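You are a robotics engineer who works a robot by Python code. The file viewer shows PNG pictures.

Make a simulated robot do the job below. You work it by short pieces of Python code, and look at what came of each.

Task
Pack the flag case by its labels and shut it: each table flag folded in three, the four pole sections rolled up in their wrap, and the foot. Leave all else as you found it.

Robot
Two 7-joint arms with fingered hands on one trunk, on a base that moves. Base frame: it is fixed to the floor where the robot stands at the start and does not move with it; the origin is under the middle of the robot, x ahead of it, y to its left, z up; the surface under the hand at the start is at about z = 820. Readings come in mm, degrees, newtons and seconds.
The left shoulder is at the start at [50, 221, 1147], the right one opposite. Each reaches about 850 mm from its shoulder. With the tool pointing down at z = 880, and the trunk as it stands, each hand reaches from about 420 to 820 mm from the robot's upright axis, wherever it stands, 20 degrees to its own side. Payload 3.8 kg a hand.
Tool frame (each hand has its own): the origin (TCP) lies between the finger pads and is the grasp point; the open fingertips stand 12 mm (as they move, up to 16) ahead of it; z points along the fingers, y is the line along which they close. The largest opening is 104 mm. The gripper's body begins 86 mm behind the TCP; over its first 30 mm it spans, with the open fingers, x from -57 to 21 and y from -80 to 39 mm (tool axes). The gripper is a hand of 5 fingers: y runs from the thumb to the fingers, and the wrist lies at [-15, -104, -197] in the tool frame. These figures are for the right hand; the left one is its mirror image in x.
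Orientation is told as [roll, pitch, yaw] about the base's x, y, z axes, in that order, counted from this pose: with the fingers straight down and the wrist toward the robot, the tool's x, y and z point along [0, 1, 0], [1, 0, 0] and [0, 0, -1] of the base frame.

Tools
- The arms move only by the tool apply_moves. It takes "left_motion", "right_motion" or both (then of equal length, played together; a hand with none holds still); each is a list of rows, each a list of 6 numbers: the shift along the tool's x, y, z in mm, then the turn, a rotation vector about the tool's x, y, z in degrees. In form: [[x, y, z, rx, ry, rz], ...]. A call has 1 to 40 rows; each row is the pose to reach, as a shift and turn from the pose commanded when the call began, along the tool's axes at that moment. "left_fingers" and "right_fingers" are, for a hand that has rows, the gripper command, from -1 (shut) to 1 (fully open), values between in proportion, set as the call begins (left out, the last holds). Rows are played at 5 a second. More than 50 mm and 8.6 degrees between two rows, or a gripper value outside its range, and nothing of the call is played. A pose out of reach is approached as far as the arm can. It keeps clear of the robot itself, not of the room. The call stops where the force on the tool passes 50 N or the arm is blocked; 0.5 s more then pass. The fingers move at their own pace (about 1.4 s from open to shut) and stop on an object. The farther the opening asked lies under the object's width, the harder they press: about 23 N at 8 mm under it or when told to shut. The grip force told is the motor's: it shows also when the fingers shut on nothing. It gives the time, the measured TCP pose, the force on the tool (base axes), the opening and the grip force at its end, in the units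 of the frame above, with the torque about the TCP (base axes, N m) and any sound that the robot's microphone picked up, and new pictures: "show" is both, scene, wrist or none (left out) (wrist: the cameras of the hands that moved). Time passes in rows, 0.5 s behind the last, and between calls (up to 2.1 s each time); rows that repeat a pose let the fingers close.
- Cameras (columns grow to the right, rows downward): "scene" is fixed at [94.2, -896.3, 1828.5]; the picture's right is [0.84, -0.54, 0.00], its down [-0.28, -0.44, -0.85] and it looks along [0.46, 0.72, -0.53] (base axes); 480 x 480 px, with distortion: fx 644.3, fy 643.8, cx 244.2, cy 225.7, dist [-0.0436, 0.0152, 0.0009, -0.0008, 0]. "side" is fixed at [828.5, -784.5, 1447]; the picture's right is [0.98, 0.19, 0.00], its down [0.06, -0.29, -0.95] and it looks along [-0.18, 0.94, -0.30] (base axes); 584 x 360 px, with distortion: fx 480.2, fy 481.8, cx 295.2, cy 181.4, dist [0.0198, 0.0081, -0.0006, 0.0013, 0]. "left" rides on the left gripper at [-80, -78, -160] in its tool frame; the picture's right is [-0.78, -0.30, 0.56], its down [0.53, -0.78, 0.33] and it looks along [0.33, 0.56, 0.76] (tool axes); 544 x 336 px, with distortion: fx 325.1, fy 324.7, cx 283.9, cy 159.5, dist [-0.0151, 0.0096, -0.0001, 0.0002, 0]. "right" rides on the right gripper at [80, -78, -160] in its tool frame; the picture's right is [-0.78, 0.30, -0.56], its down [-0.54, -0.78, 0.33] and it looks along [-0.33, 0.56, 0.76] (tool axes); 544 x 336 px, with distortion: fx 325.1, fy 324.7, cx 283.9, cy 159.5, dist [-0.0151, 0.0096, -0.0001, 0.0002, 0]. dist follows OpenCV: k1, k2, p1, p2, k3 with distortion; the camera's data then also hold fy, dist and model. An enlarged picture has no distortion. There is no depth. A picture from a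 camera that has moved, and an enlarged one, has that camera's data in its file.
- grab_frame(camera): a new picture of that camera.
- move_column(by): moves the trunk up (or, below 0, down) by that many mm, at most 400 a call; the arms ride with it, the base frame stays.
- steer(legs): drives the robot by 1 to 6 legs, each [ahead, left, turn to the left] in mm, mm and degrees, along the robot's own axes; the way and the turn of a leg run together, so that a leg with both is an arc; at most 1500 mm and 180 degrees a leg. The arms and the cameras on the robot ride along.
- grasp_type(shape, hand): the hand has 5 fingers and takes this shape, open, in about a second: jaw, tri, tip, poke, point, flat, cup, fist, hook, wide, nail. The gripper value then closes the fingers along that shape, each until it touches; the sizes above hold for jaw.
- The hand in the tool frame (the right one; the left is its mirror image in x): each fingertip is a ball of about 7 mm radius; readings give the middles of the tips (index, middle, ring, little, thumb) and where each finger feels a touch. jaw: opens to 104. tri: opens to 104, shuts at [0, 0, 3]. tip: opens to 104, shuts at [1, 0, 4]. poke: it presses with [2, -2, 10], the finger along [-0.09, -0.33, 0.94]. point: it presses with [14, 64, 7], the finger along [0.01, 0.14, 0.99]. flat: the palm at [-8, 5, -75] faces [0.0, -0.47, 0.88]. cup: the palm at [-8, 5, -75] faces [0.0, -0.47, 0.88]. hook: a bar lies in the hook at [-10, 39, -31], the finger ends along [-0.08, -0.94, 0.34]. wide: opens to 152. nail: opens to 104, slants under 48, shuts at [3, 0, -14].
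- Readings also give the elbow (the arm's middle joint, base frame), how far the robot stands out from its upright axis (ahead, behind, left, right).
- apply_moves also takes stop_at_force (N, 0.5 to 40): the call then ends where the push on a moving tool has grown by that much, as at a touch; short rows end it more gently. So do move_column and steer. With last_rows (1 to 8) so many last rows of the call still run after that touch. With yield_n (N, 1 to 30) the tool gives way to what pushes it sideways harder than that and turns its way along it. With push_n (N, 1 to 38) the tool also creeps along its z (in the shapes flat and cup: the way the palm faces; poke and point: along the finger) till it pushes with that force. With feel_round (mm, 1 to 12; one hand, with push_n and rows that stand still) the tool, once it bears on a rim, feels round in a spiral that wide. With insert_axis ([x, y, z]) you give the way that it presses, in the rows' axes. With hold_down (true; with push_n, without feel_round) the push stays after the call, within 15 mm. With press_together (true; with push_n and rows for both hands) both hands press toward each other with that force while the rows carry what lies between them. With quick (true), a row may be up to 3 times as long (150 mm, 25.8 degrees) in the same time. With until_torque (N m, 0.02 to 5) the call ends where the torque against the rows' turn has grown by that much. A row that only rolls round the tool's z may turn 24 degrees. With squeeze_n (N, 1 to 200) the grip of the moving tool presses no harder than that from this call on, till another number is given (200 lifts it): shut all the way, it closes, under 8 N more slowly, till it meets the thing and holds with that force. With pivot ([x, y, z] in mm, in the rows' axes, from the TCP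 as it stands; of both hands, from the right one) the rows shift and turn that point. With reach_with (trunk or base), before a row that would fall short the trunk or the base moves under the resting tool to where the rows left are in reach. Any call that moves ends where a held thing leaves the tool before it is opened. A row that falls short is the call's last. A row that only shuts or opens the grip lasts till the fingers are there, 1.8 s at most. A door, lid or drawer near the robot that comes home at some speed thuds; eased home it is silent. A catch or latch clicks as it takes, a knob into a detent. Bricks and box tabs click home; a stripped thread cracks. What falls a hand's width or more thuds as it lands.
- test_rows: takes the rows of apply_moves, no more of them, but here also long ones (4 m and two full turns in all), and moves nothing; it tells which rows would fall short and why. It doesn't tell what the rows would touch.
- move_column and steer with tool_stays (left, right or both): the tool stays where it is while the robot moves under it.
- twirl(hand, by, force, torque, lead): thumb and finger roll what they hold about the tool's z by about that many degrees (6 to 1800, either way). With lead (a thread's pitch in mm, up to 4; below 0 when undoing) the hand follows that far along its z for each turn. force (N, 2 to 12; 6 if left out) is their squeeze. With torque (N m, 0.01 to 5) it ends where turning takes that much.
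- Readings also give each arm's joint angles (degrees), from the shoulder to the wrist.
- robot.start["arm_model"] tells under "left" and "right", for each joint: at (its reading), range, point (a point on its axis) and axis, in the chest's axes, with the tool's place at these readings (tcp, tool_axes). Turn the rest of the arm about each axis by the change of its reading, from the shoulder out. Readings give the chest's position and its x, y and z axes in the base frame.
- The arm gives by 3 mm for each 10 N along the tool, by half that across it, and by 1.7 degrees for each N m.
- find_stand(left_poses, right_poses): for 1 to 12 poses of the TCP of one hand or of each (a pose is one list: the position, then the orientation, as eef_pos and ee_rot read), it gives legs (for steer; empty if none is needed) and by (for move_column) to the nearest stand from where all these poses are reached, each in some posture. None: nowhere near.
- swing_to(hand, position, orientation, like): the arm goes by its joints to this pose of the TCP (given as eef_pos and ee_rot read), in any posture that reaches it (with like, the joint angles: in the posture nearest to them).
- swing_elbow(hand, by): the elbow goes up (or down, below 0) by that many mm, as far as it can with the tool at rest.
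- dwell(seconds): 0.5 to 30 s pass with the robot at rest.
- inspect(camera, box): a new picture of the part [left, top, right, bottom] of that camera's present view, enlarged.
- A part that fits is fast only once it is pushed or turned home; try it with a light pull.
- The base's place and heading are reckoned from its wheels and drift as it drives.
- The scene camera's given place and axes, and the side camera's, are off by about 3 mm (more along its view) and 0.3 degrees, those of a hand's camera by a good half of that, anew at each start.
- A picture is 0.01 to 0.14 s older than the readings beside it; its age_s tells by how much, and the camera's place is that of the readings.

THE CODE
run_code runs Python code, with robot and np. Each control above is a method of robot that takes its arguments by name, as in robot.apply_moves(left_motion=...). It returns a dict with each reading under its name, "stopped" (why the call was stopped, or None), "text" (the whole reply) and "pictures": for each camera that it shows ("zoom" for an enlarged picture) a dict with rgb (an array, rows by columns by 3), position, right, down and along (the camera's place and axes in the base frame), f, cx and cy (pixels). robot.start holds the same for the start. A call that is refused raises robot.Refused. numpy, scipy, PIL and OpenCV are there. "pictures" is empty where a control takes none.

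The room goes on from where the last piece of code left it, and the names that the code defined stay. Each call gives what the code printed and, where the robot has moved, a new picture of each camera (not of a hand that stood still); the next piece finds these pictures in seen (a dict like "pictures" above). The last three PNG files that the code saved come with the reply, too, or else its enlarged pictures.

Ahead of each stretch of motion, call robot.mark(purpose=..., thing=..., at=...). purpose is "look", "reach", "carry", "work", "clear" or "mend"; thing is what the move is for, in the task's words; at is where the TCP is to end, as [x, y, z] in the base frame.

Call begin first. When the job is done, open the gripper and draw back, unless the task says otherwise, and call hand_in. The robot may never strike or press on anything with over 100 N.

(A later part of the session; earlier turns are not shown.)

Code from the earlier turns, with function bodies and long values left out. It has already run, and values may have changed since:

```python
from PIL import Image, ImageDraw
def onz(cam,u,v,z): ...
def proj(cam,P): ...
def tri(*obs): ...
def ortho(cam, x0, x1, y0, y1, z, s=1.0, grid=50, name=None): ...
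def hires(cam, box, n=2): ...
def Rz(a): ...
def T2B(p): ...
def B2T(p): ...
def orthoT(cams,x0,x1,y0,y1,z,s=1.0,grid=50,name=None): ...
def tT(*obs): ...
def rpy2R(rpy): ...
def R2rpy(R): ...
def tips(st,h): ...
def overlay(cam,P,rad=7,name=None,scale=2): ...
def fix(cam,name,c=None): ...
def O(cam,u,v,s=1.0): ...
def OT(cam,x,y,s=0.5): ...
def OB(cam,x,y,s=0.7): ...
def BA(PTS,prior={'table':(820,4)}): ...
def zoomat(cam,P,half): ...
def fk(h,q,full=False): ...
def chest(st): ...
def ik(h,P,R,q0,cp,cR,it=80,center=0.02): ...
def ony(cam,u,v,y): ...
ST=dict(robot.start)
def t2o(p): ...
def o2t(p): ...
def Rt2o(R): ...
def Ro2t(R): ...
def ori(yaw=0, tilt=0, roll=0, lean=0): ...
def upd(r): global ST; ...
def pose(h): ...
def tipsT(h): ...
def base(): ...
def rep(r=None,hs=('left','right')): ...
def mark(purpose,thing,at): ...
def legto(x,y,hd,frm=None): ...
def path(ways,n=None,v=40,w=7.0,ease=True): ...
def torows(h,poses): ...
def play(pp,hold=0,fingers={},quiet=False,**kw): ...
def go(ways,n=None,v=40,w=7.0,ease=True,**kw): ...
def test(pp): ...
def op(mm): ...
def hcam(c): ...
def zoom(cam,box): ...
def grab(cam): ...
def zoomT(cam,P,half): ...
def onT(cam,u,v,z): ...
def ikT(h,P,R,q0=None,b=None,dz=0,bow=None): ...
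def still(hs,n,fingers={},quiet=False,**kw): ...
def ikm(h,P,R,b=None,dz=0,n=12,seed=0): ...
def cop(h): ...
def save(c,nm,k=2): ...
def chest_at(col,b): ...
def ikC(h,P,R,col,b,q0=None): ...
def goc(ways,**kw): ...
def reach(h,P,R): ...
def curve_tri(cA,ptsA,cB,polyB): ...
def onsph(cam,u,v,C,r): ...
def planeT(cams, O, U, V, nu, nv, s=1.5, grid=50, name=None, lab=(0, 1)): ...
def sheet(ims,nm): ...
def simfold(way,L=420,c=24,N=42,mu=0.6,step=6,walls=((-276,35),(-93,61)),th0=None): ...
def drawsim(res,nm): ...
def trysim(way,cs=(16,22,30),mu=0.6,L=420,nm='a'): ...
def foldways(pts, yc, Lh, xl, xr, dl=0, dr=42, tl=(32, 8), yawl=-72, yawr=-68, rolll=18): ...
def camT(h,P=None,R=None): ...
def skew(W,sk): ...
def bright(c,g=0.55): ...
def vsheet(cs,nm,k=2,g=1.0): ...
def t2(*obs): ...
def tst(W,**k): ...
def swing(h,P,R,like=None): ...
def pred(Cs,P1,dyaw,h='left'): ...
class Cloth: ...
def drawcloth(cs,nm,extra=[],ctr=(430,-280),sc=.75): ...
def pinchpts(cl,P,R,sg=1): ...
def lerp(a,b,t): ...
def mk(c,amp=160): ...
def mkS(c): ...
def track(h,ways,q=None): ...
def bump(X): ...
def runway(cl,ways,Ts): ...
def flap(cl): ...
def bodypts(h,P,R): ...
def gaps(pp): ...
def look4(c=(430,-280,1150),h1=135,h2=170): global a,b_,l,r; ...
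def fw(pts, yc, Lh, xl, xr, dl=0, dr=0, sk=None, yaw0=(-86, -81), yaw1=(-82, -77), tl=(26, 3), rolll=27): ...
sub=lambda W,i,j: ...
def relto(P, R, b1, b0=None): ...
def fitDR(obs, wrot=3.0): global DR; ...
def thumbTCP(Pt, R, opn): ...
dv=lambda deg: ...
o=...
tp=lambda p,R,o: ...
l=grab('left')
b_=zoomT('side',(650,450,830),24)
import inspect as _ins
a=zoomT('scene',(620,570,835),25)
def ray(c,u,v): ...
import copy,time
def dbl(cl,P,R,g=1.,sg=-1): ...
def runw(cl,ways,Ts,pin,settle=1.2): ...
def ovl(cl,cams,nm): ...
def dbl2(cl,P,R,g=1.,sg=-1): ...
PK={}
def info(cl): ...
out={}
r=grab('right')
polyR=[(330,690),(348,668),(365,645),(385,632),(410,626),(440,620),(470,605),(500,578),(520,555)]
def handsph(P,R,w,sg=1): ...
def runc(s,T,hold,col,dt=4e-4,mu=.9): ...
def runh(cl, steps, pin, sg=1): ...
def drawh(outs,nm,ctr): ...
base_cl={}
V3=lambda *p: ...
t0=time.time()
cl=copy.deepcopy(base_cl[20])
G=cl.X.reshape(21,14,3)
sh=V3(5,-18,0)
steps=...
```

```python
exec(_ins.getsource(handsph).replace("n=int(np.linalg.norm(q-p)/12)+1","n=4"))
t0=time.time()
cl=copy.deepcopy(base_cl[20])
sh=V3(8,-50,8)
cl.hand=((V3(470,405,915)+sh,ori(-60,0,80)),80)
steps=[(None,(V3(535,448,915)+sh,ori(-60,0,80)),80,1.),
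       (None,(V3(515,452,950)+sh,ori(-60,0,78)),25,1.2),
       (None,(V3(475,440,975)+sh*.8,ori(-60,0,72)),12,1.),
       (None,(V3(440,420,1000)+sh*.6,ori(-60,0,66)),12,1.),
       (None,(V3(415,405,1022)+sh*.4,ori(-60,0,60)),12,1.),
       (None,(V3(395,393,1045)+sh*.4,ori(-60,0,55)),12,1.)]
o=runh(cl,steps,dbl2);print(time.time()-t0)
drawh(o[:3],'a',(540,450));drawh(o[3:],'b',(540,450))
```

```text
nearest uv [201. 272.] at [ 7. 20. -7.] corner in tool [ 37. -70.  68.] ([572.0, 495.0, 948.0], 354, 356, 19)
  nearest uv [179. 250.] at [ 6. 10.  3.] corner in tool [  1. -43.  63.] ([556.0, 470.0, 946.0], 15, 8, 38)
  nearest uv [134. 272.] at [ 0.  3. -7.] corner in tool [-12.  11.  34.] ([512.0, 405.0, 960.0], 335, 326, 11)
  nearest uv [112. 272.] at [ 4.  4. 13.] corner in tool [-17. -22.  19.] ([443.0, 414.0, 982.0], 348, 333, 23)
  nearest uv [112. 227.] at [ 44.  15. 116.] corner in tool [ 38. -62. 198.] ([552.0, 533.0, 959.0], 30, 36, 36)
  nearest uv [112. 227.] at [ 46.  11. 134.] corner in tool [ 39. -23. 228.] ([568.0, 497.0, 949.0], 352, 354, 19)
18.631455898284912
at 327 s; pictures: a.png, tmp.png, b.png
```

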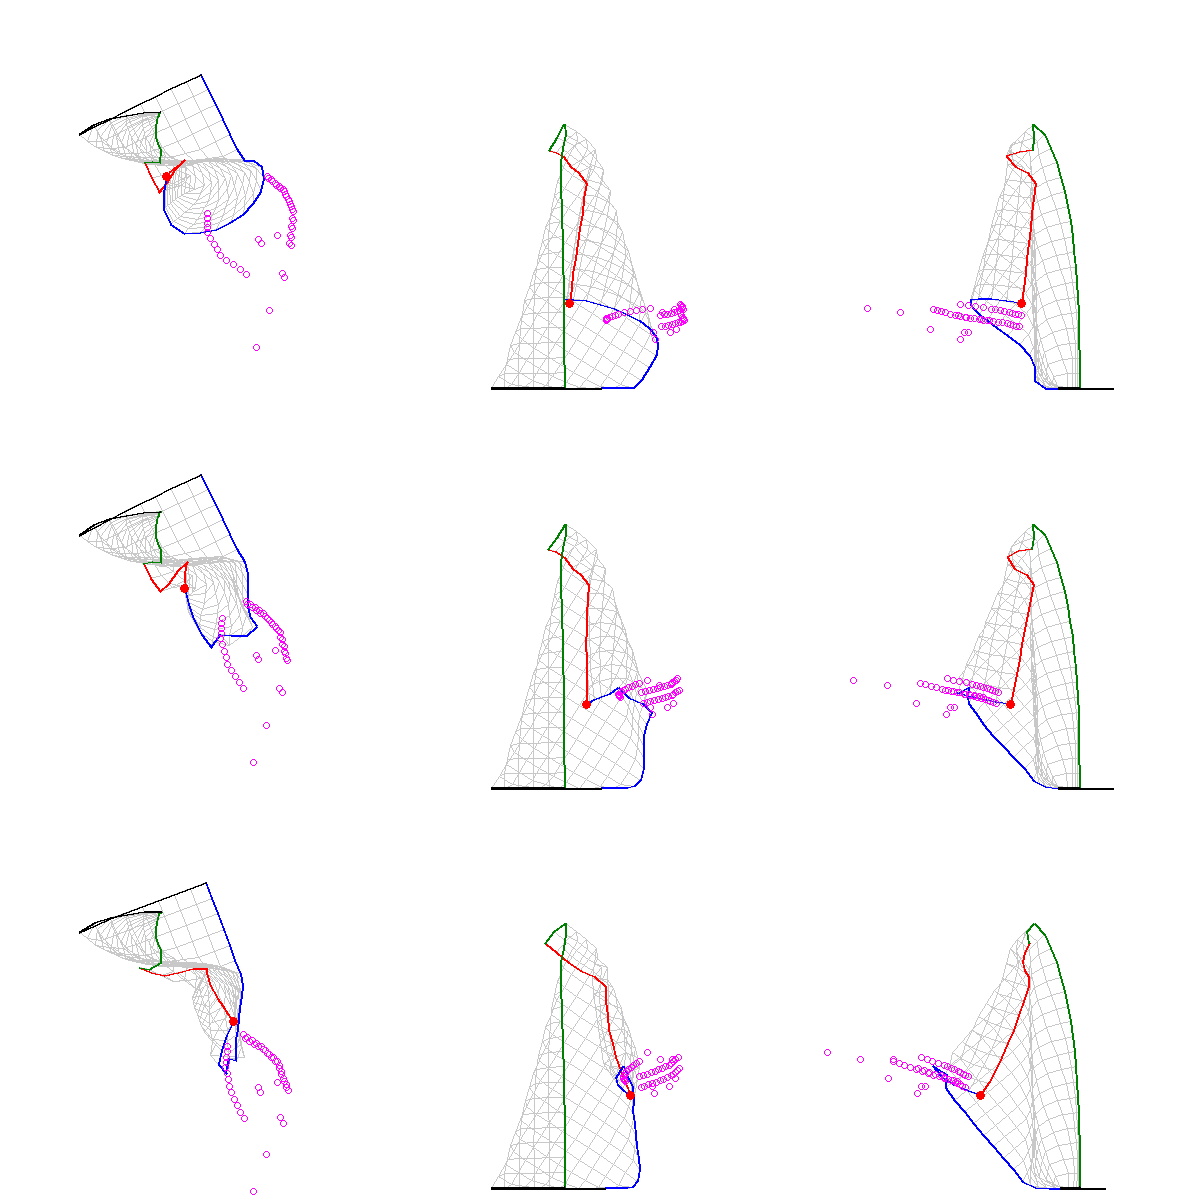

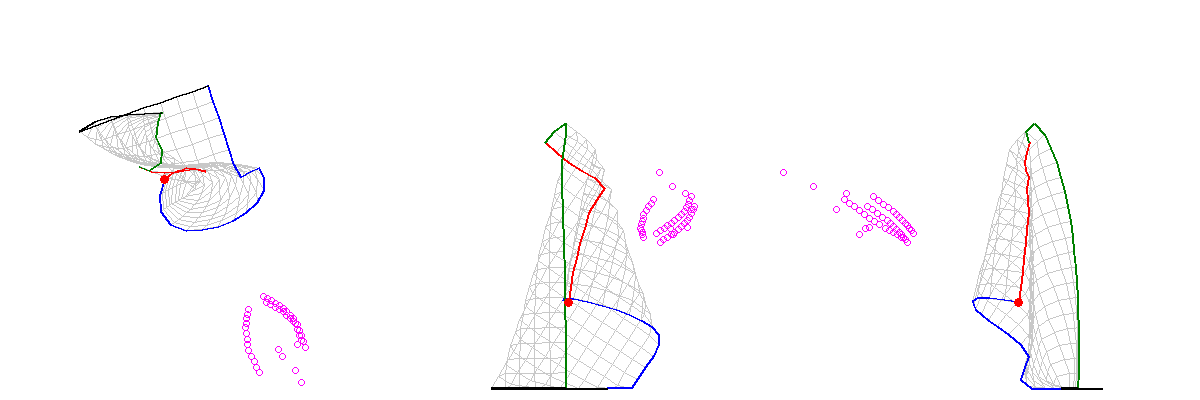

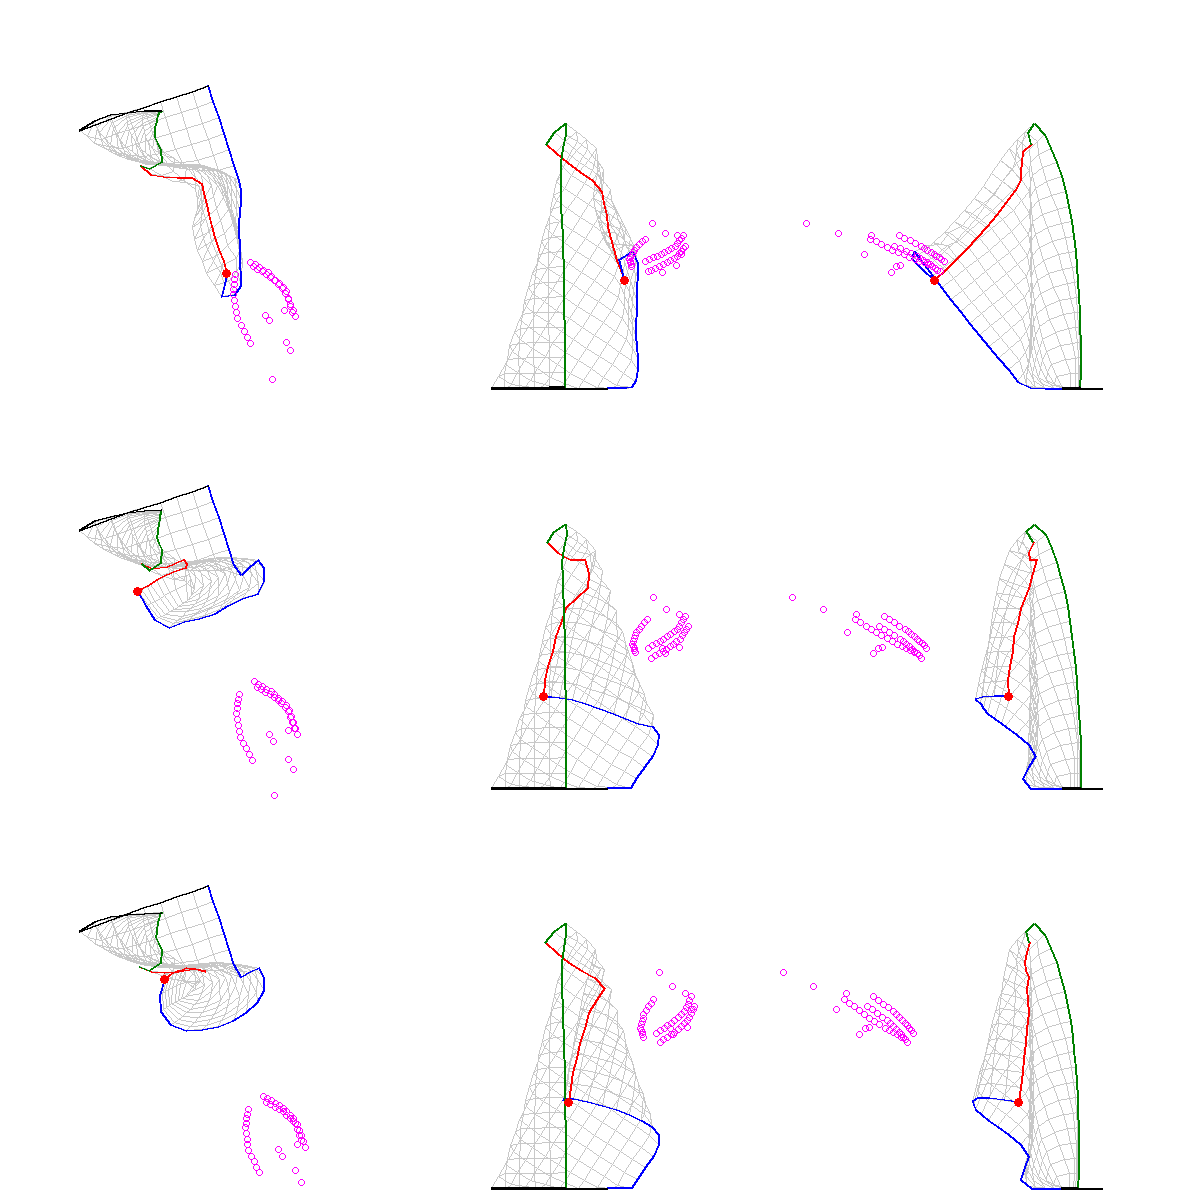

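```python
def dbl3(cl,P,R,sg=-1):
    nv=cl.nv;du=cl.UV[nv,0];dvv=cl.UV[1,1];an=np.radians(50)
    ix=[2*nv+1,3*nv+1,2*nv+2]
    Y=[P+sg*(dvv-30)*R[:,0]+(12-du*np.sin(an))*R[:,2],P+sg*(dvv-30)*R[:,0]+du*np.cos(an)*R[:,1]+12*R[:,2],P+sg*(2*dvv-30)*R[:,0]+(12-du*np.sin(an))*R[:,2]]
    return np.array(ix),np.array(Y)
B3={}
for c in (20,23):
    cl=copy.deepcopy(base_cl[c]);runw(cl,[],[],dbl3,2.);B3[c]=cl;print(info(cl))
ovl(B3[20],[a,b_],'a')
def trial(w,Ts,key):
    row=[]
    for B,pin in ((base_cl,dbl2),(B3,dbl3)):
        for c in (20,23):
            cl=copy.deepcopy(B[c]);runw(cl,[(V3(*p),R) for p,R in w],Ts,pin,1.2);row.append(info(cl));out[key,pin.__name__,c]=cl
    print(key,row)
for k,(yaw,roll) in enumerate([(90,0),(95,-25),(70,0)]):
    trial([((500,500,1320),ori(20,0,10)),((420,510,1310),ori(yaw,0,roll)),((540,420,1140),ori(yaw,0,roll))],[1.5,1.5,1.5],k)
drawcloth([(out[k,'dbl3',20].X,out[k,'dbl3',20]) for k in range(3)],'c',ctr=(500,450))
```

```text
([562.0, 543.0, 956.0], 59, 60, 30)
([554.0, 541.0, 956.0], 64, 66, 29)
0 [([527.0, 413.0, 913.0], 88, 89, 18), ([540.0, 448.0, 911.0], 88, 91, 21), ([469.0, 406.0, 925.0], 133, 138, 52), ([478.0, 429.0, 926.0], 103, 107, 51)]
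1 [([509.0, 411.0, 923.0], 93, 92, 10), ([523.0, 392.0, 920.0], 178, 180, 37), ([539.0, 475.0, 929.0], 51, 52, 60), ([513.0, 479.0, 932.0], 71, 74, 16)]
2 [([528.0, 404.0, 912.0], 97, 99, 8), ([525.0, 440.0, 914.0], 77, 81, 35), ([471.0, 430.0, 922.0], 125, 128, 40), ([460.0, 396.0, 920.0], 158, 158, 51)]
at 327 s; pictures: a.png, c.png
```

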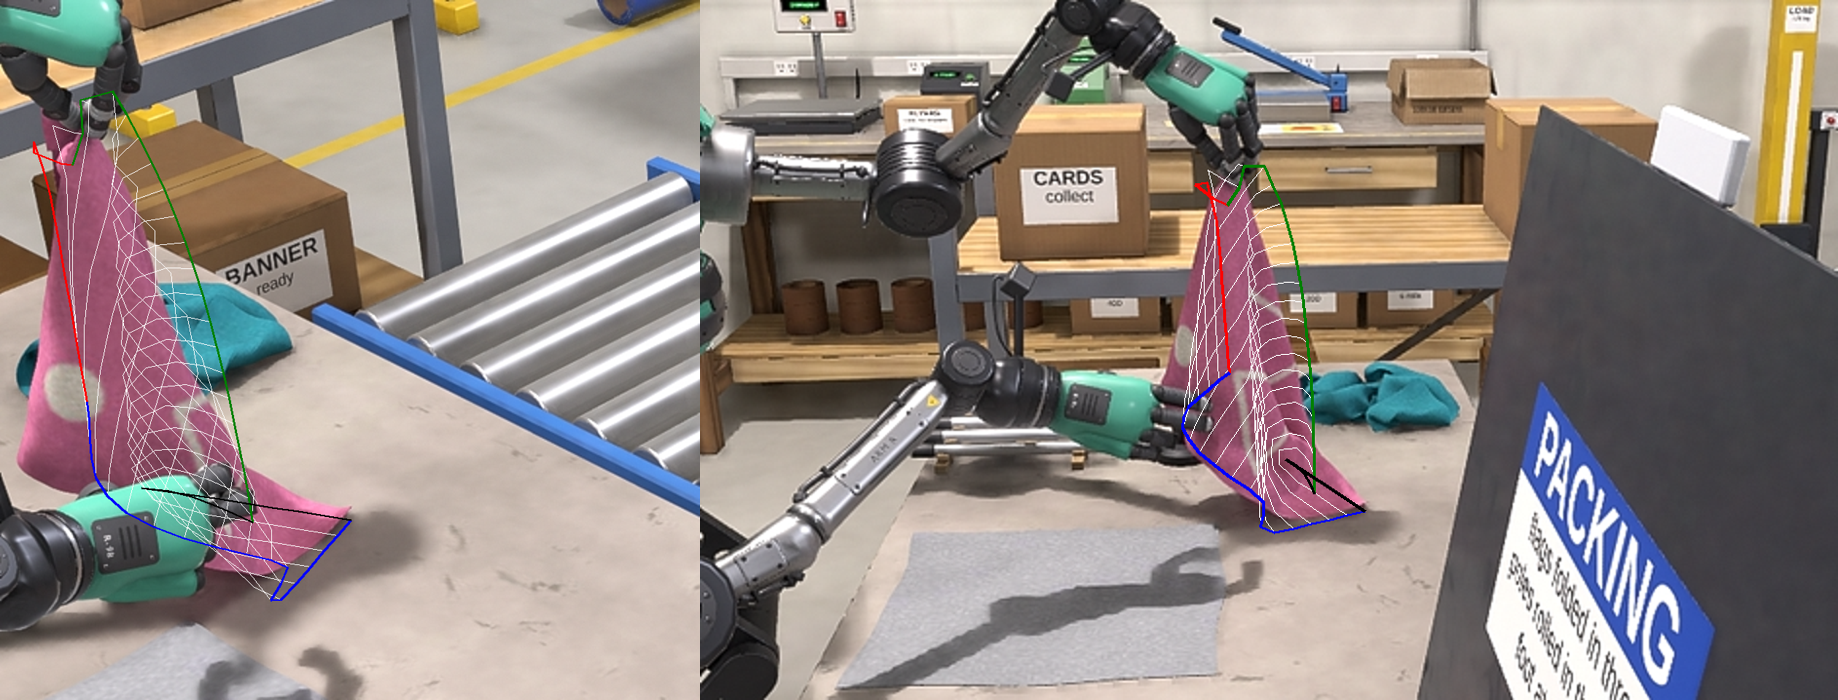

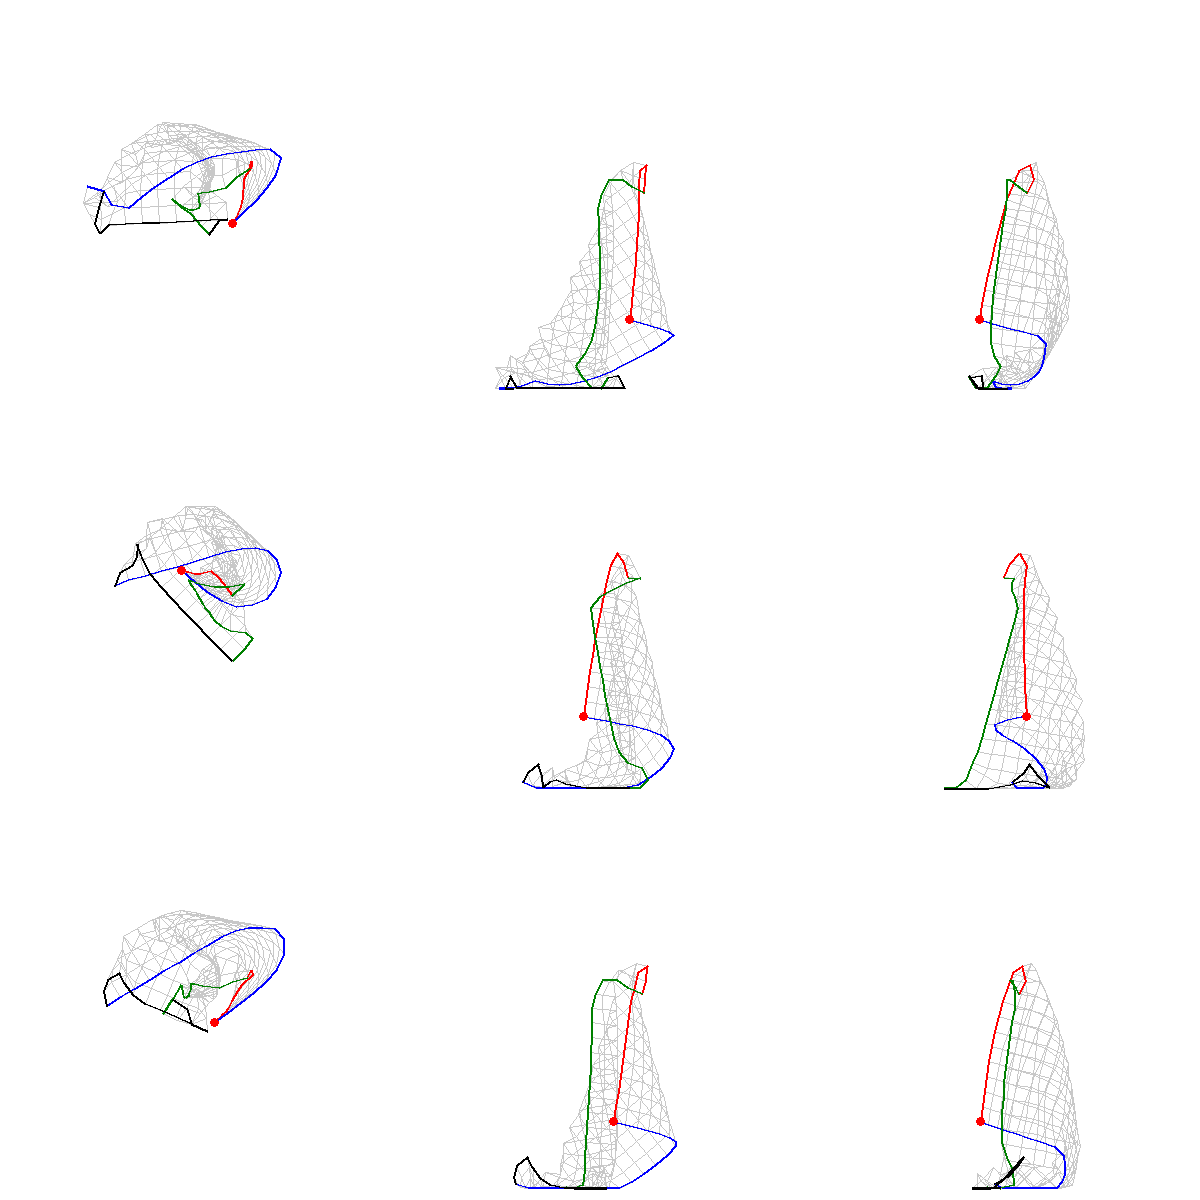

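```python
bb=base()
for col in (115,160):
  for P in [(520,480,1340),(490,470,1340)]:
    for yaw,tilt,roll in [(75,0,0),(90,0,-10),(100,0,-20),(100,-20,-10),(110,-20,-20)]:
        print(col,P,(yaw,tilt,roll),ikC('left',P,ori(yaw,tilt,roll),col,bb,[110,0,-80,60,80,-100,100]))
  for yaw,roll in [(-45,75),(-65,75),(-80,70),(-65,55)]:
        print(col,'R',yaw,roll,ikC('right',(460,470,1090),ori(yaw,0,roll),col,bb))
```

```text
115 (520, 480, 1340) (75, 0, 0) ([120, -14, -95, 26, 74, -113, 88], 17.9, 1.4, array([ 177.,  510., 1411.]), array([ 458.,  391., 1536.]))
115 (520, 480, 1340) (90, 0, -10) ([119, -15, -95, 26, 73, -114, 107], 11.1, 1.2, array([ 178.,  507., 1409.]), array([ 457.,  380., 1530.]))
115 (520, 480, 1340) (100, 0, -20) ([119, -18, -97, 24, 72, -114, 120], 0.0, 0.0, array([ 178.,  491., 1403.]), array([ 458.,  363., 1520.]))
115 (520, 480, 1340) (100, -20, -10) ([119, -22, -86, 2, 78, -113, 108], 10.9, 0.8, array([ 173.,  472., 1404.]), array([ 464.,  441., 1554.]))
115 (520, 480, 1340) (110, -20, -20) ([121, -9, -96, 30, 90, -111, 138], 0.0, 0.0, array([ 175.,  534., 1419.]), array([ 456.,  418., 1545.]))
115 (490, 470, 1340) (75, 0, 0) ([122, -14, -101, 29, 83, -114, 91], 0.0, 0.0, array([ 172.,  508., 1420.]), array([ 449.,  373., 1537.]))
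115 (490, 470, 1340) (90, 0, -10) ([125, -12, -105, 36, 88, -114, 113], 0.0, 0.0, array([ 168.,  518., 1429.]), array([ 441.,  366., 1532.]))
115 (490, 470, 1340) (100, 0, -20) ([127, -10, -108, 45, 91, -113, 132], 0.0, 0.0, array([ 161.,  530., 1441.]), array([ 428.,  353., 1520.]))
115 (490, 470, 1340) (100, -20, -10) ([123, -6, -100, 35, 100, -113, 126], 0.0, 0.0, array([ 168.,  551., 1431.]), array([ 447.,  429., 1556.]))
115 (490, 470, 1340) (110, -20, -20) ([127, -2, -104, 48, 102, -109, 148], 0.0, 0.0, array([ 156.,  569., 1447.]), array([ 426.,  408., 1545.]))
115 R -45 75 ([7, -1, -40, 113, -52, -64, 129], 0.0, 0.0, array([ 83., 156., 990.]), array([ 249.,  406., 1127.]))
115 R -65 75 ([15, -9, -46, 100, -69, -84, 142], 0.0, 0.0, array([ 103.,  208., 1007.]), array([ 240.,  482., 1127.]))
115 R -80 70 ([23, -18, -46, 86, -72, -100, 145], 0.0, 0.0, array([ 123.,  258., 1035.]), array([ 254.,  540., 1143.]))
115 R -65 55 ([22, -14, -43, 99, -56, -98, 122], 0.0, 0.0, array([ 130.,  239., 1028.]), array([ 262.,  493., 1191.]))
160 (520, 480, 1340) (75, 0, 0) ([114, -18, -94, 21, 71, -110, 88], 0.0, 0.0, array([ 187.,  495., 1433.]), array([ 479.,  383., 1537.]))
160 (520, 480, 1340) (90, 0, -10) ([116, -14, -100, 31, 78, -111, 112], 0.0, 0.0, array([ 186.,  514., 1442.]), array([ 471.,  376., 1532.]))
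160 (520, 480, 1340) (100, 0, -20) ([118, -11, -104, 41, 81, -111, 131], 0.0, 0.0, array([ 182.,  530., 1453.]), array([ 458.,  363., 1520.]))
160 (520, 480, 1340) (100, -20, -10) ([116, -8, -96, 31, 91, -110, 124], 0.0, 0.0, array([ 185.,  546., 1448.]), array([ 477.,  439., 1556.]))
160 (520, 480, 1340) (110, -20, -20) ([119, -2, -101, 46, 94, -106, 147], 0.0, 0.0, array([ 177.,  571., 1462.]), array([ 456.,  418., 1545.]))
160 (490, 470, 1340) (75, 0, 0) ([122, -8, -106, 45, 89, -110, 102], 0.0, 0.0, array([ 175.,  543., 1468.]), array([ 449.,  373., 1537.]))
160 (490, 470, 1340) (90, 0, -10) ([123, -7, -108, 49, 92, -111, 122], 0.0, 0.0, array([ 171.,  546., 1474.]), array([ 441.,  366., 1532.]))
160 (490, 470, 1340) (100, 0, -20) ([125, -6, -110, 55, 92, -110, 139], 0.0, 0.0, array([ 166.,  550., 1482.]), array([ 428.,  353., 1520.]))
160 (490, 470, 1340) (100, -20, -10) ([121, 1, -102, 49, 103, -107, 134], 0.0, 0.0, array([ 169.,  584., 1473.]), array([ 447.,  429., 1556.]))
160 (490, 470, 1340) (110, -20, -20) ([124, 2, -105, 59, 102, -104, 154], 0.0, 0.0, array([ 160.,  593., 1485.]), array([ 426.,  408., 1545.]))
160 R -45 75 ([3, -1, -39, 108, -58, -57, 135], 0.0, 0.0, array([  61.,  151., 1035.]), array([ 249.,  406., 1127.]))
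160 R -65 75 ([11, -9, -46, 95, -71, -80, 149], 0.0, 0.0, array([  90.,  199., 1050.]), array([ 240.,  482., 1127.]))
160 R -80 70 ([20, -17, -46, 81, -73, -97, 152], 0.0, 0.0, array([ 112.,  250., 1076.]), array([ 254.,  540., 1143.]))
160 R -65 55 ([18, -13, -43, 96, -57, -94, 128], 0.0, 0.0, array([ 115.,  226., 1066.]), array([ 262.,  493., 1191.]))
at 327 s; pictures: none, as the robot has not moved
```

```python
FR2={}
H=V3(490,490,1345)
for nm,B,pin in (('p2',base_cl,dbl2),('p3',B3,dbl3)):
    cl=copy.deepcopy(B[20]);runw(cl,[(H,ori(-20,0,25))],[1.5],pin,2.);FR2[nm]=(cl,pin);print(nm,info(cl))
for o_ in [(30,0,30),(45,0,20),(60,0,10),(75,0,0),(30,30,30),(60,30,0),(60,25,20),(10,0,60),(0,20,70),(30,-25,30),(60,-25,10),(45,45,20)]:
    row=[]
    for nm,(c0,pin) in FR2.items():
        cl=copy.deepcopy(c0);runw(cl,[(H,ori(*o_))],[2.],pin,2.);i_=info(cl);row.append(((np.array(i_[0])-H).tolist(),i_[1],i_[3]))
    k=ikC('left',H,ori(*o_),150,bb,[110,0,-80,60,70,-100,60])
    print(o_,row,k[:3])
```

```text
p2 ([489.0, 499.0, 1101.0], 359, 1, 13)
p3 ([467.0, 552.0, 1111.0], 66, 68, 22)
(30, 0, 30) [([-15.0, 0.0, -247.0], 62, 13), ([-67.0, 10.0, -238.0], 125, 27)] ([121, -7, -103, 47, 76, -105, 48], 0.0, 0.0)
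(45, 0, 20) [([1.0, 11.0, -240.0], 47, 15), ([-62.0, 18.0, -230.0], 122, 17)] ([120, -9, -102, 40, 79, -108, 61], 0.0, 0.0)
(60, 0, 10) [([6.0, 20.0, -235.0], 52, 37), ([-62.0, 28.0, -221.0], 131, 20)] ([121, -8, -103, 40, 84, -110, 79], 0.0, 0.0)
(75, 0, 0) [([-10.0, 2.0, -232.0], 84, 21), ([-73.0, 26.0, -213.0], 154, 37)] ([123, -6, -105, 44, 88, -110, 99], 0.0, 0.0)
(30, 30, 30) [([-14.0, -8.0, -244.0], 78, 6), ([-66.0, -35.0, -241.0], 173, 42)] ([126, -1, -110, 76, 60, -104, 77], 0.0, 0.0)
(60, 30, 0) [([39.0, 25.0, -229.0], 354, 25), ([-86.0, -5.0, -221.0], 157, 47)] ([127, -1, -111, 74, 69, -106, 105], 0.0, 0.0)
(60, 25, 20) [([-8.0, 0.0, -240.0], 82, 10), ([-69.0, -43.0, -232.0], 174, 43)] ([119, -17, -111, 42, 67, -115, 79], 1.1, 0.3)
(10, 0, 60) [([-22.0, -10.0, -262.0], 126, 9), ([-36.0, -9.0, -261.0], 141, 14)] ([120, -9, -107, 60, 61, -105, 28], 0.0, 0.0)
(0, 20, 70) [([13.0, -35.0, -262.0], 155, 23), ([9.0, -24.0, -264.0], 143, 13)] ([120, -2, -111, 82, 42, -106, 44], 0.0, 0.0)
(30, -25, 30) [([-8.0, 14.0, -244.0], 50, 23), ([-23.0, 28.0, -240.0], 73, 21)] ([116, -13, -92, 26, 78, -115, 28], 31.5, 3.0)
(60, -25, 10) [([-10.0, -16.0, -239.0], 107, 25), ([-52.0, 39.0, -222.0], 120, 15)] ([115, -7, -88, 26, 87, -115, 69], 15.2, 2.1)
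(45, 45, 20) [([-6.0, -2.0, -238.0], 73, 12), ([-53.0, -37.0, -242.0], 175, 30)] ([125, -7, -116, 75, 56, -111, 94], 0.0, 0.0)
at 327 s; pictures: none, as the robot has not moved
```

```python
H=V3(515,475,1345)
print(ikC('left',H,ori(35,30,33),150,bb,[110,0,-80,60,70,-100,60]),ikC('right',(420,365,1120),ori(-45,0,72),150,bb))
mark('carry','pink table flag',H)
res=upd(robot.move_column(by=95));rep(res)
W={'left':[(H,ori(35,30,33))],'right':[((420,365,1120),ori(-45,0,72))]}
print(gaps(path(W)))
res=goc(W,v=25,w=6,hold=3)
look4((500,470,1120),125,150)
```

```text
([117, -12, -106, 55, 52, -109, 68], 0.0, 0.0, array([ 186.,  522., 1434.]), array([ 424.,  296., 1443.])) ([-12, 7, -31, 134, -46, -59, 119], 0.0, 0.0, array([   5.,   88., 1024.]), array([ 210.,  303., 1167.]))
left P [ 575.9  481.9 1289.1] rpy [ 32.1  -0.1 -38. ] F [-0.2, 0.1, 0.4] w 0.0 g 12.0 q [78, -2, -36, 69, 27, -88, -24]
right P [ 511.1  364.2 1069.7] rpy [ 65.   -0.3 -34.9] F [1.2, 0.2, 0.0] w 45.2 g 0.0 q [9, 26, -29, 120, -17, -56, 120]
base [-36.5 327.6  15. ] chest [ -61.   324.2 1308.2] bow 1.0 t 328.4
[147, 139, 132, 127, 127, 130, 136, 146, 159, 168, 171, 176, 183, 186]
  | left_mean force: [0.3, -0.02, -0.24]
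  | right_mean force: [0.08, -0.17, 0.08]
  | left joints allow a turn about the tool's z of: [100.0, -20.0]
  | right joints allow a turn about the tool's z of: [40.0, -160.0]
left P [ 514.8  473.3 1345.2] rpy [ 33.2 -29.5  35.1] F [0.1, 0.3, -0.3] w 0.0 g 12.1 q [108, -12, -88, 54, 28, -115, 58]
right P [ 419.1  364.8 1121.4] rpy [ 71.7   0.3 -44.8] F [0.1, -0.1, 0.3] w 45.2 g 0.1 q [-2, 19, -36, 136, -42, -70, 127]
base [-36.5 327.6  15. ] chest [ -61.2  324.3 1308.2] bow 1.0 t 332.6
at 334 s; pictures: scene, right, left, side, a.png, b.png, c.png
```

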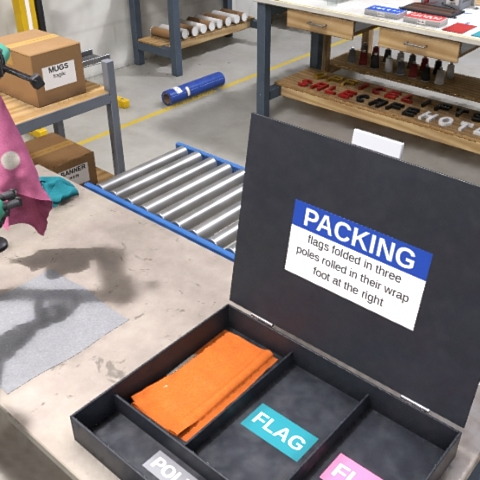

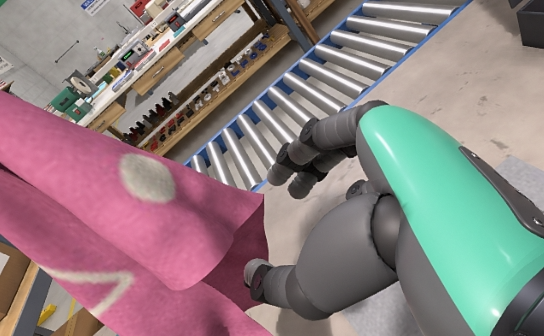

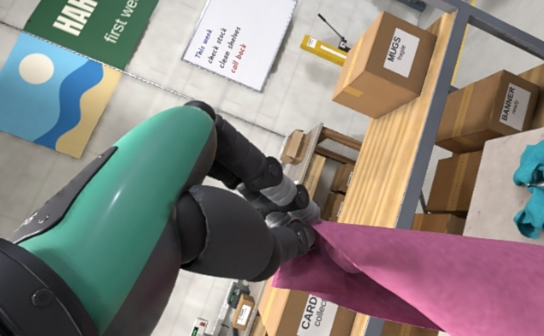

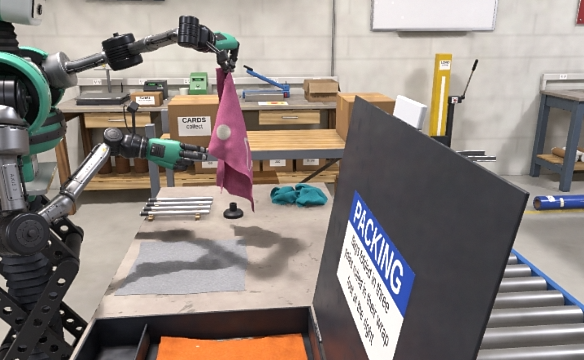

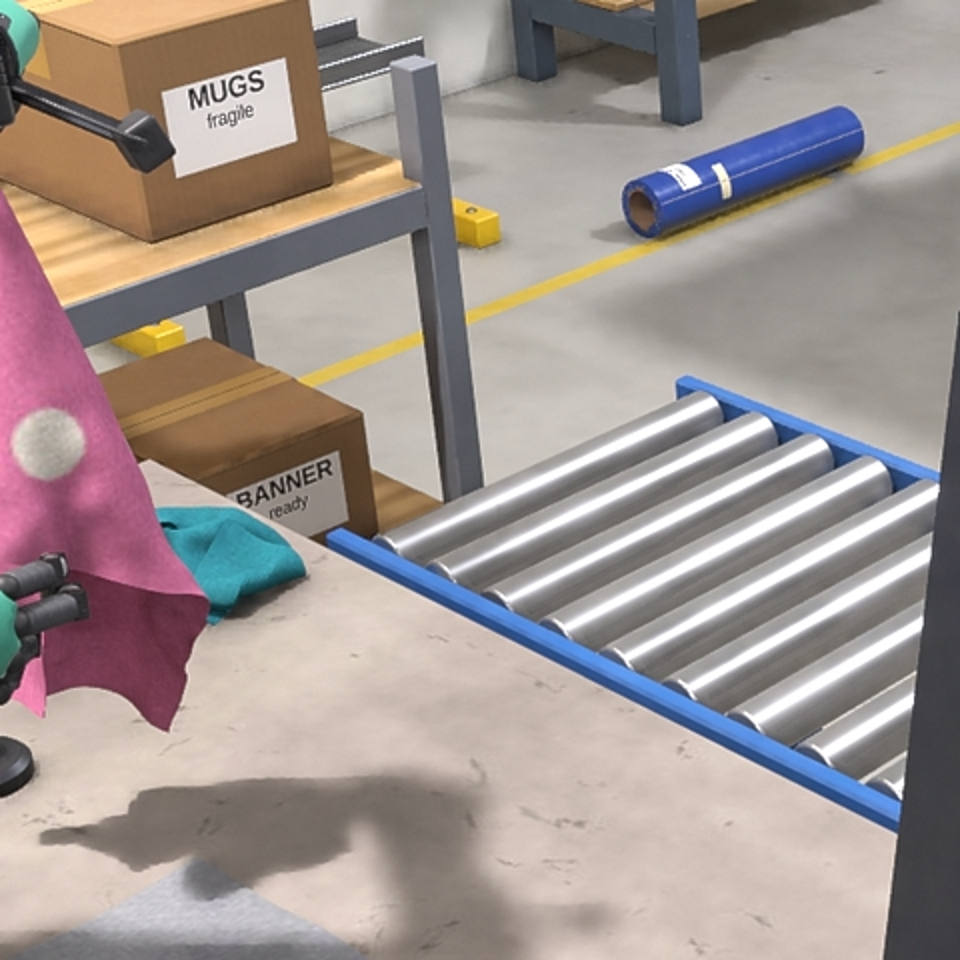

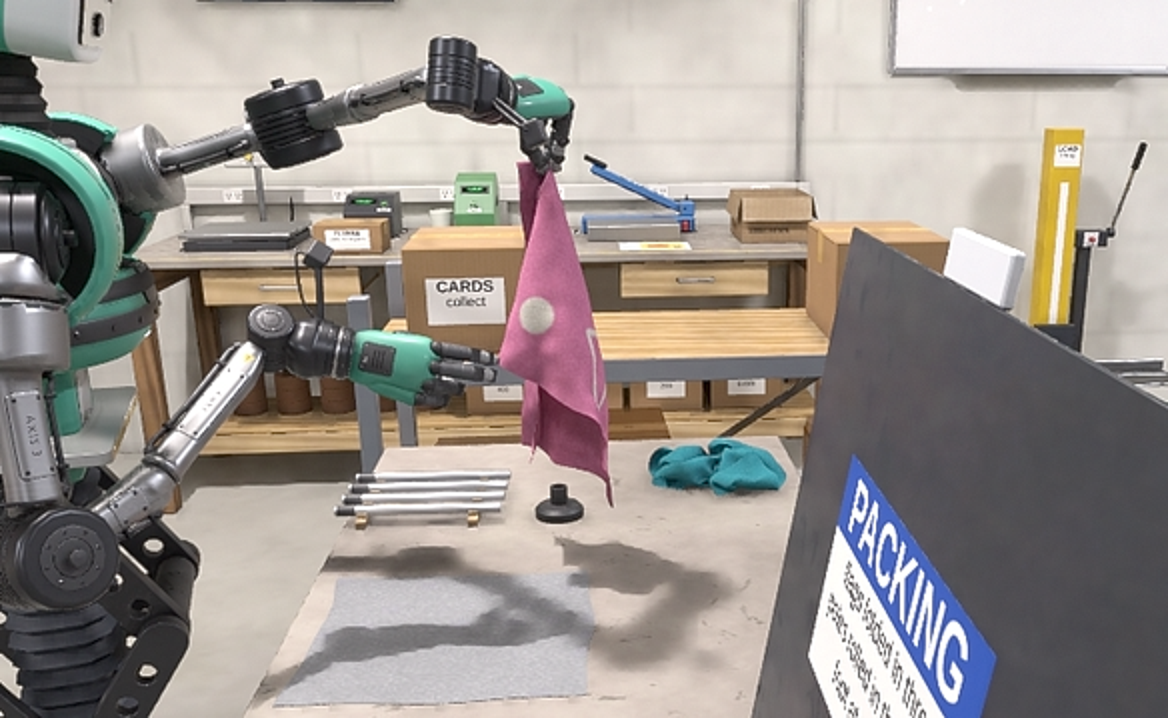

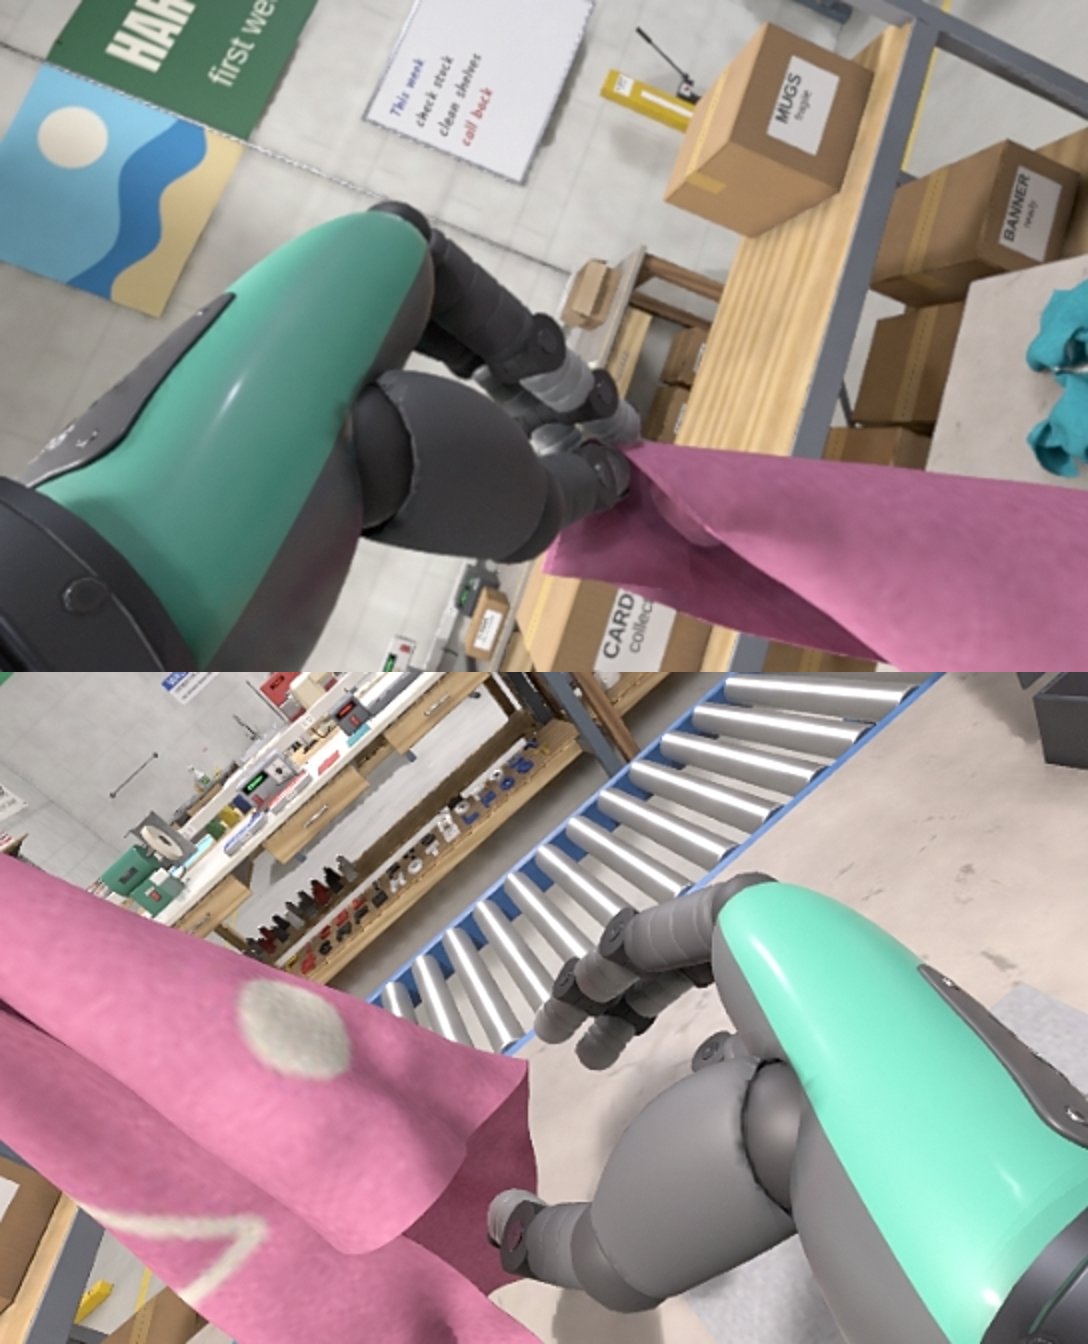

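```python
z=zoom('right',[0,60,330,336]);save(bright(z,1.1),'a')
z2=zoomT('side',(510,470,1130),75);save(bright(z2,.8),'b')
z3=zoom('scene',[0,100,150,250]);save(z3,'c')
```

```text
at 334 s; pictures: a.png, b.png, c.png
```

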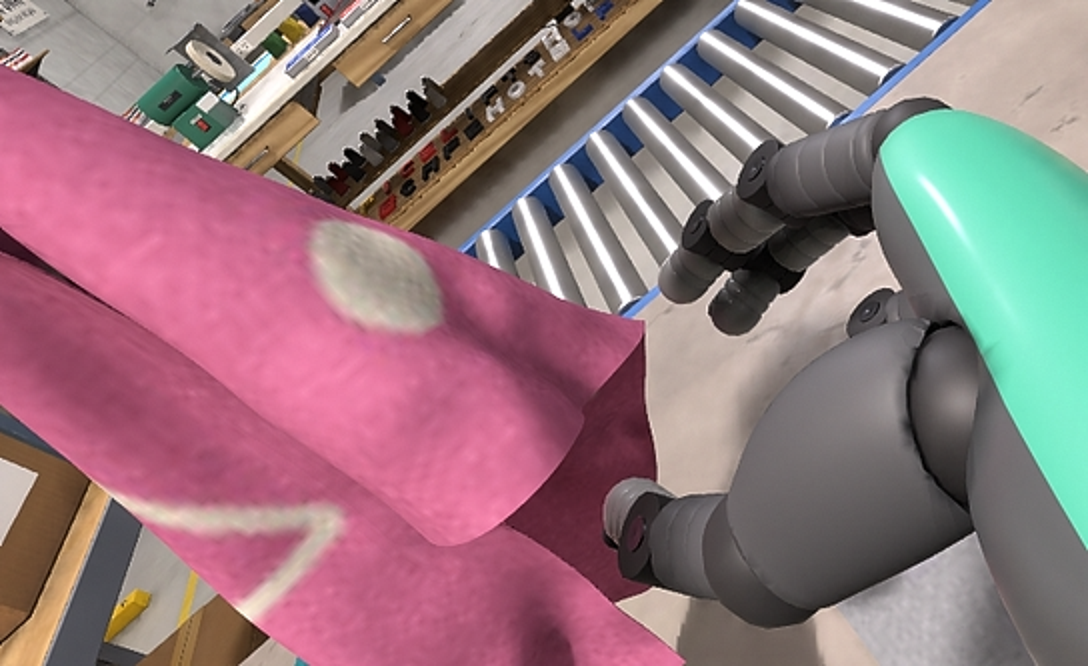

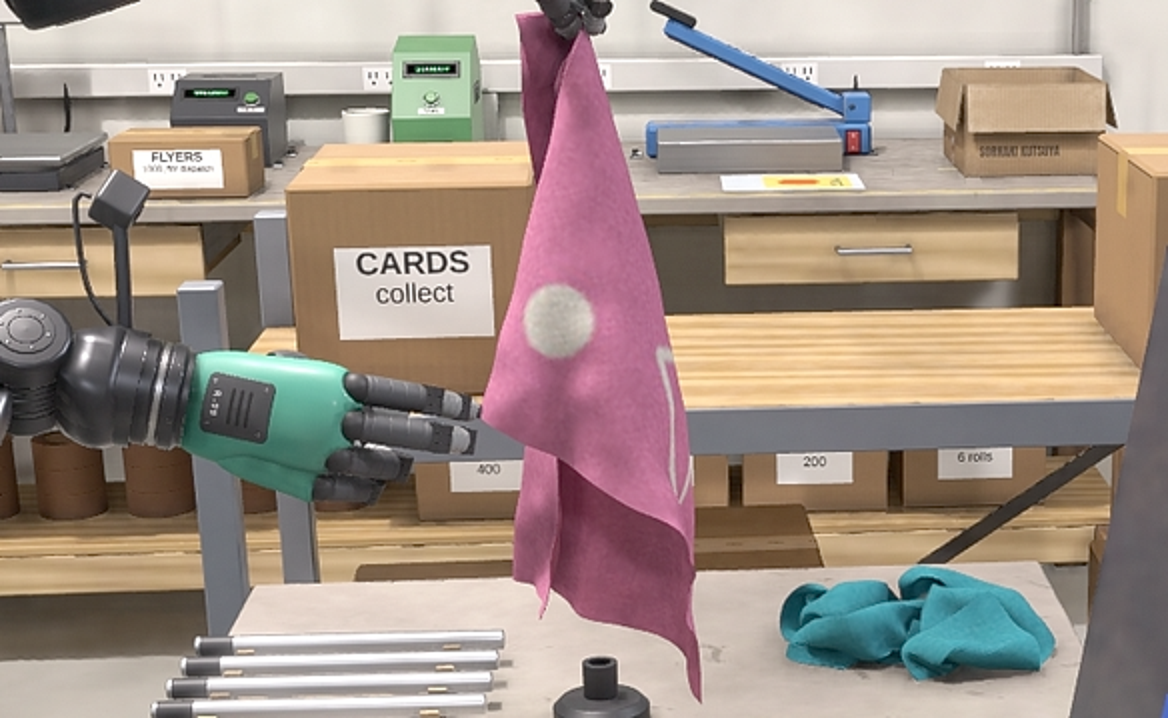

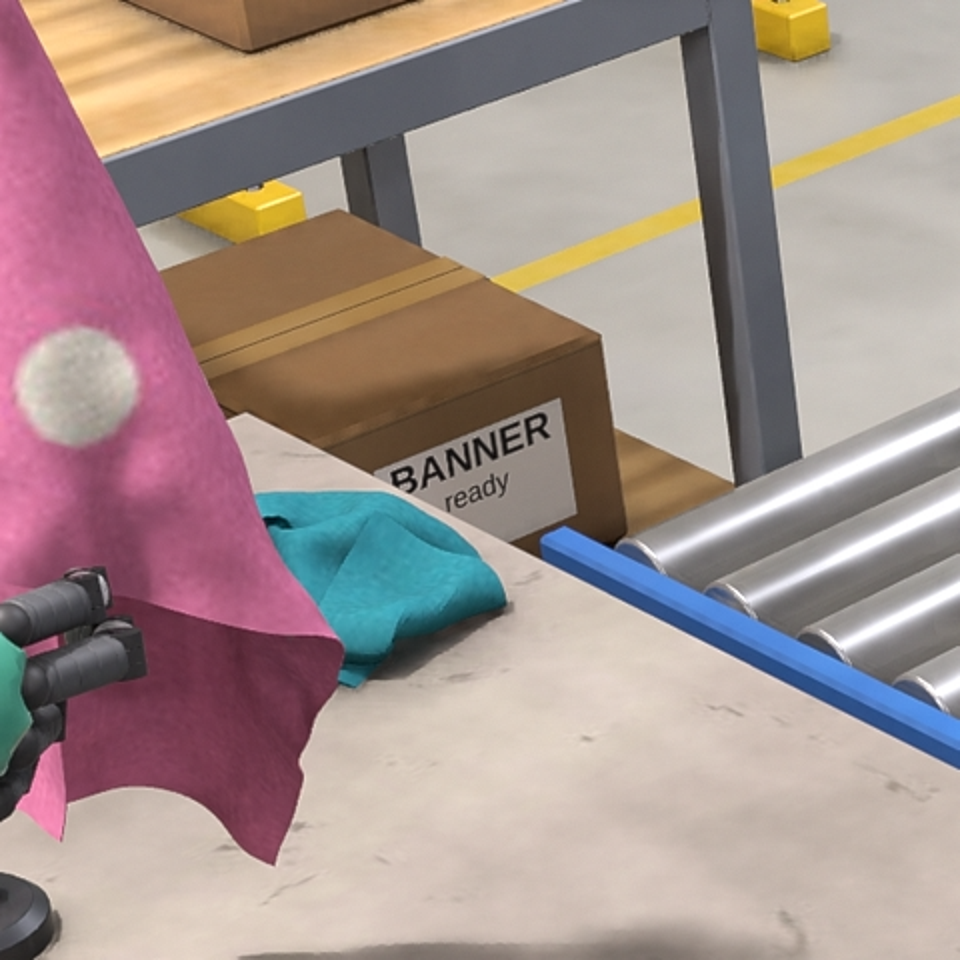

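```python
print('P3',t2((z2,700,702),(z3,275,863)))
print('P4',t2((z2,542,616),(z3,62,840)))
print('P1',t2((z2,517,15),(l,545,573)))
print('short',curve_tri(z3,[(255,843),(235,825),(190,798),(130,787),(80,797)],z2,[(700,702),(690,665),(670,642),(620,625),(580,612),(550,588)]))
print('long',curve_tri(z3,[(288,830),(303,790),(300,765),(320,705),(343,660),(335,637),(250,630),(170,608)],z2,[(700,702),(701,680),(692,630),(694,590),(692,560),(685,535),(640,513),(600,487),(555,457),(490,425)]))
print(pose('left')[0].round(), ST['trunk travel left (down, up)'])
```

```text
P3 (array([576.9, 493.2, 886.6]), [0.2, 0.2])
P4 (array([475. , 466.9, 959.3]), [0.9, 0.9])
P1 (array([ 477.5,  461.2, 1345.1]), [1.0, 1.0])
short [(array([574., 502., 894.]), 0.1), (array([572., 512., 900.]), 0.1), (array([562., 525., 914.]), 0.0), (array([557., 567., 904.]), 0.0), (array([567., 635., 867.]), 0.0)]
long [(array([578., 478., 910.]), 0.1), (array([575., 454., 940.]), 0.2), (array([573., 449., 955.]), 0.1), (array([575., 428., 991.]), 0.0), (array([ 572.,  400., 1024.]), 0.0), (array([ 529.,  327., 1080.]), 0.0), (array([ 535.,  399., 1054.]), 0.0), (array([ 504.,  397., 1078.]), 0.0)]
[ 515.  473. 1345.] [-376.0, 80.0]
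at 334 s; pictures: none, as the robot has not moved
```

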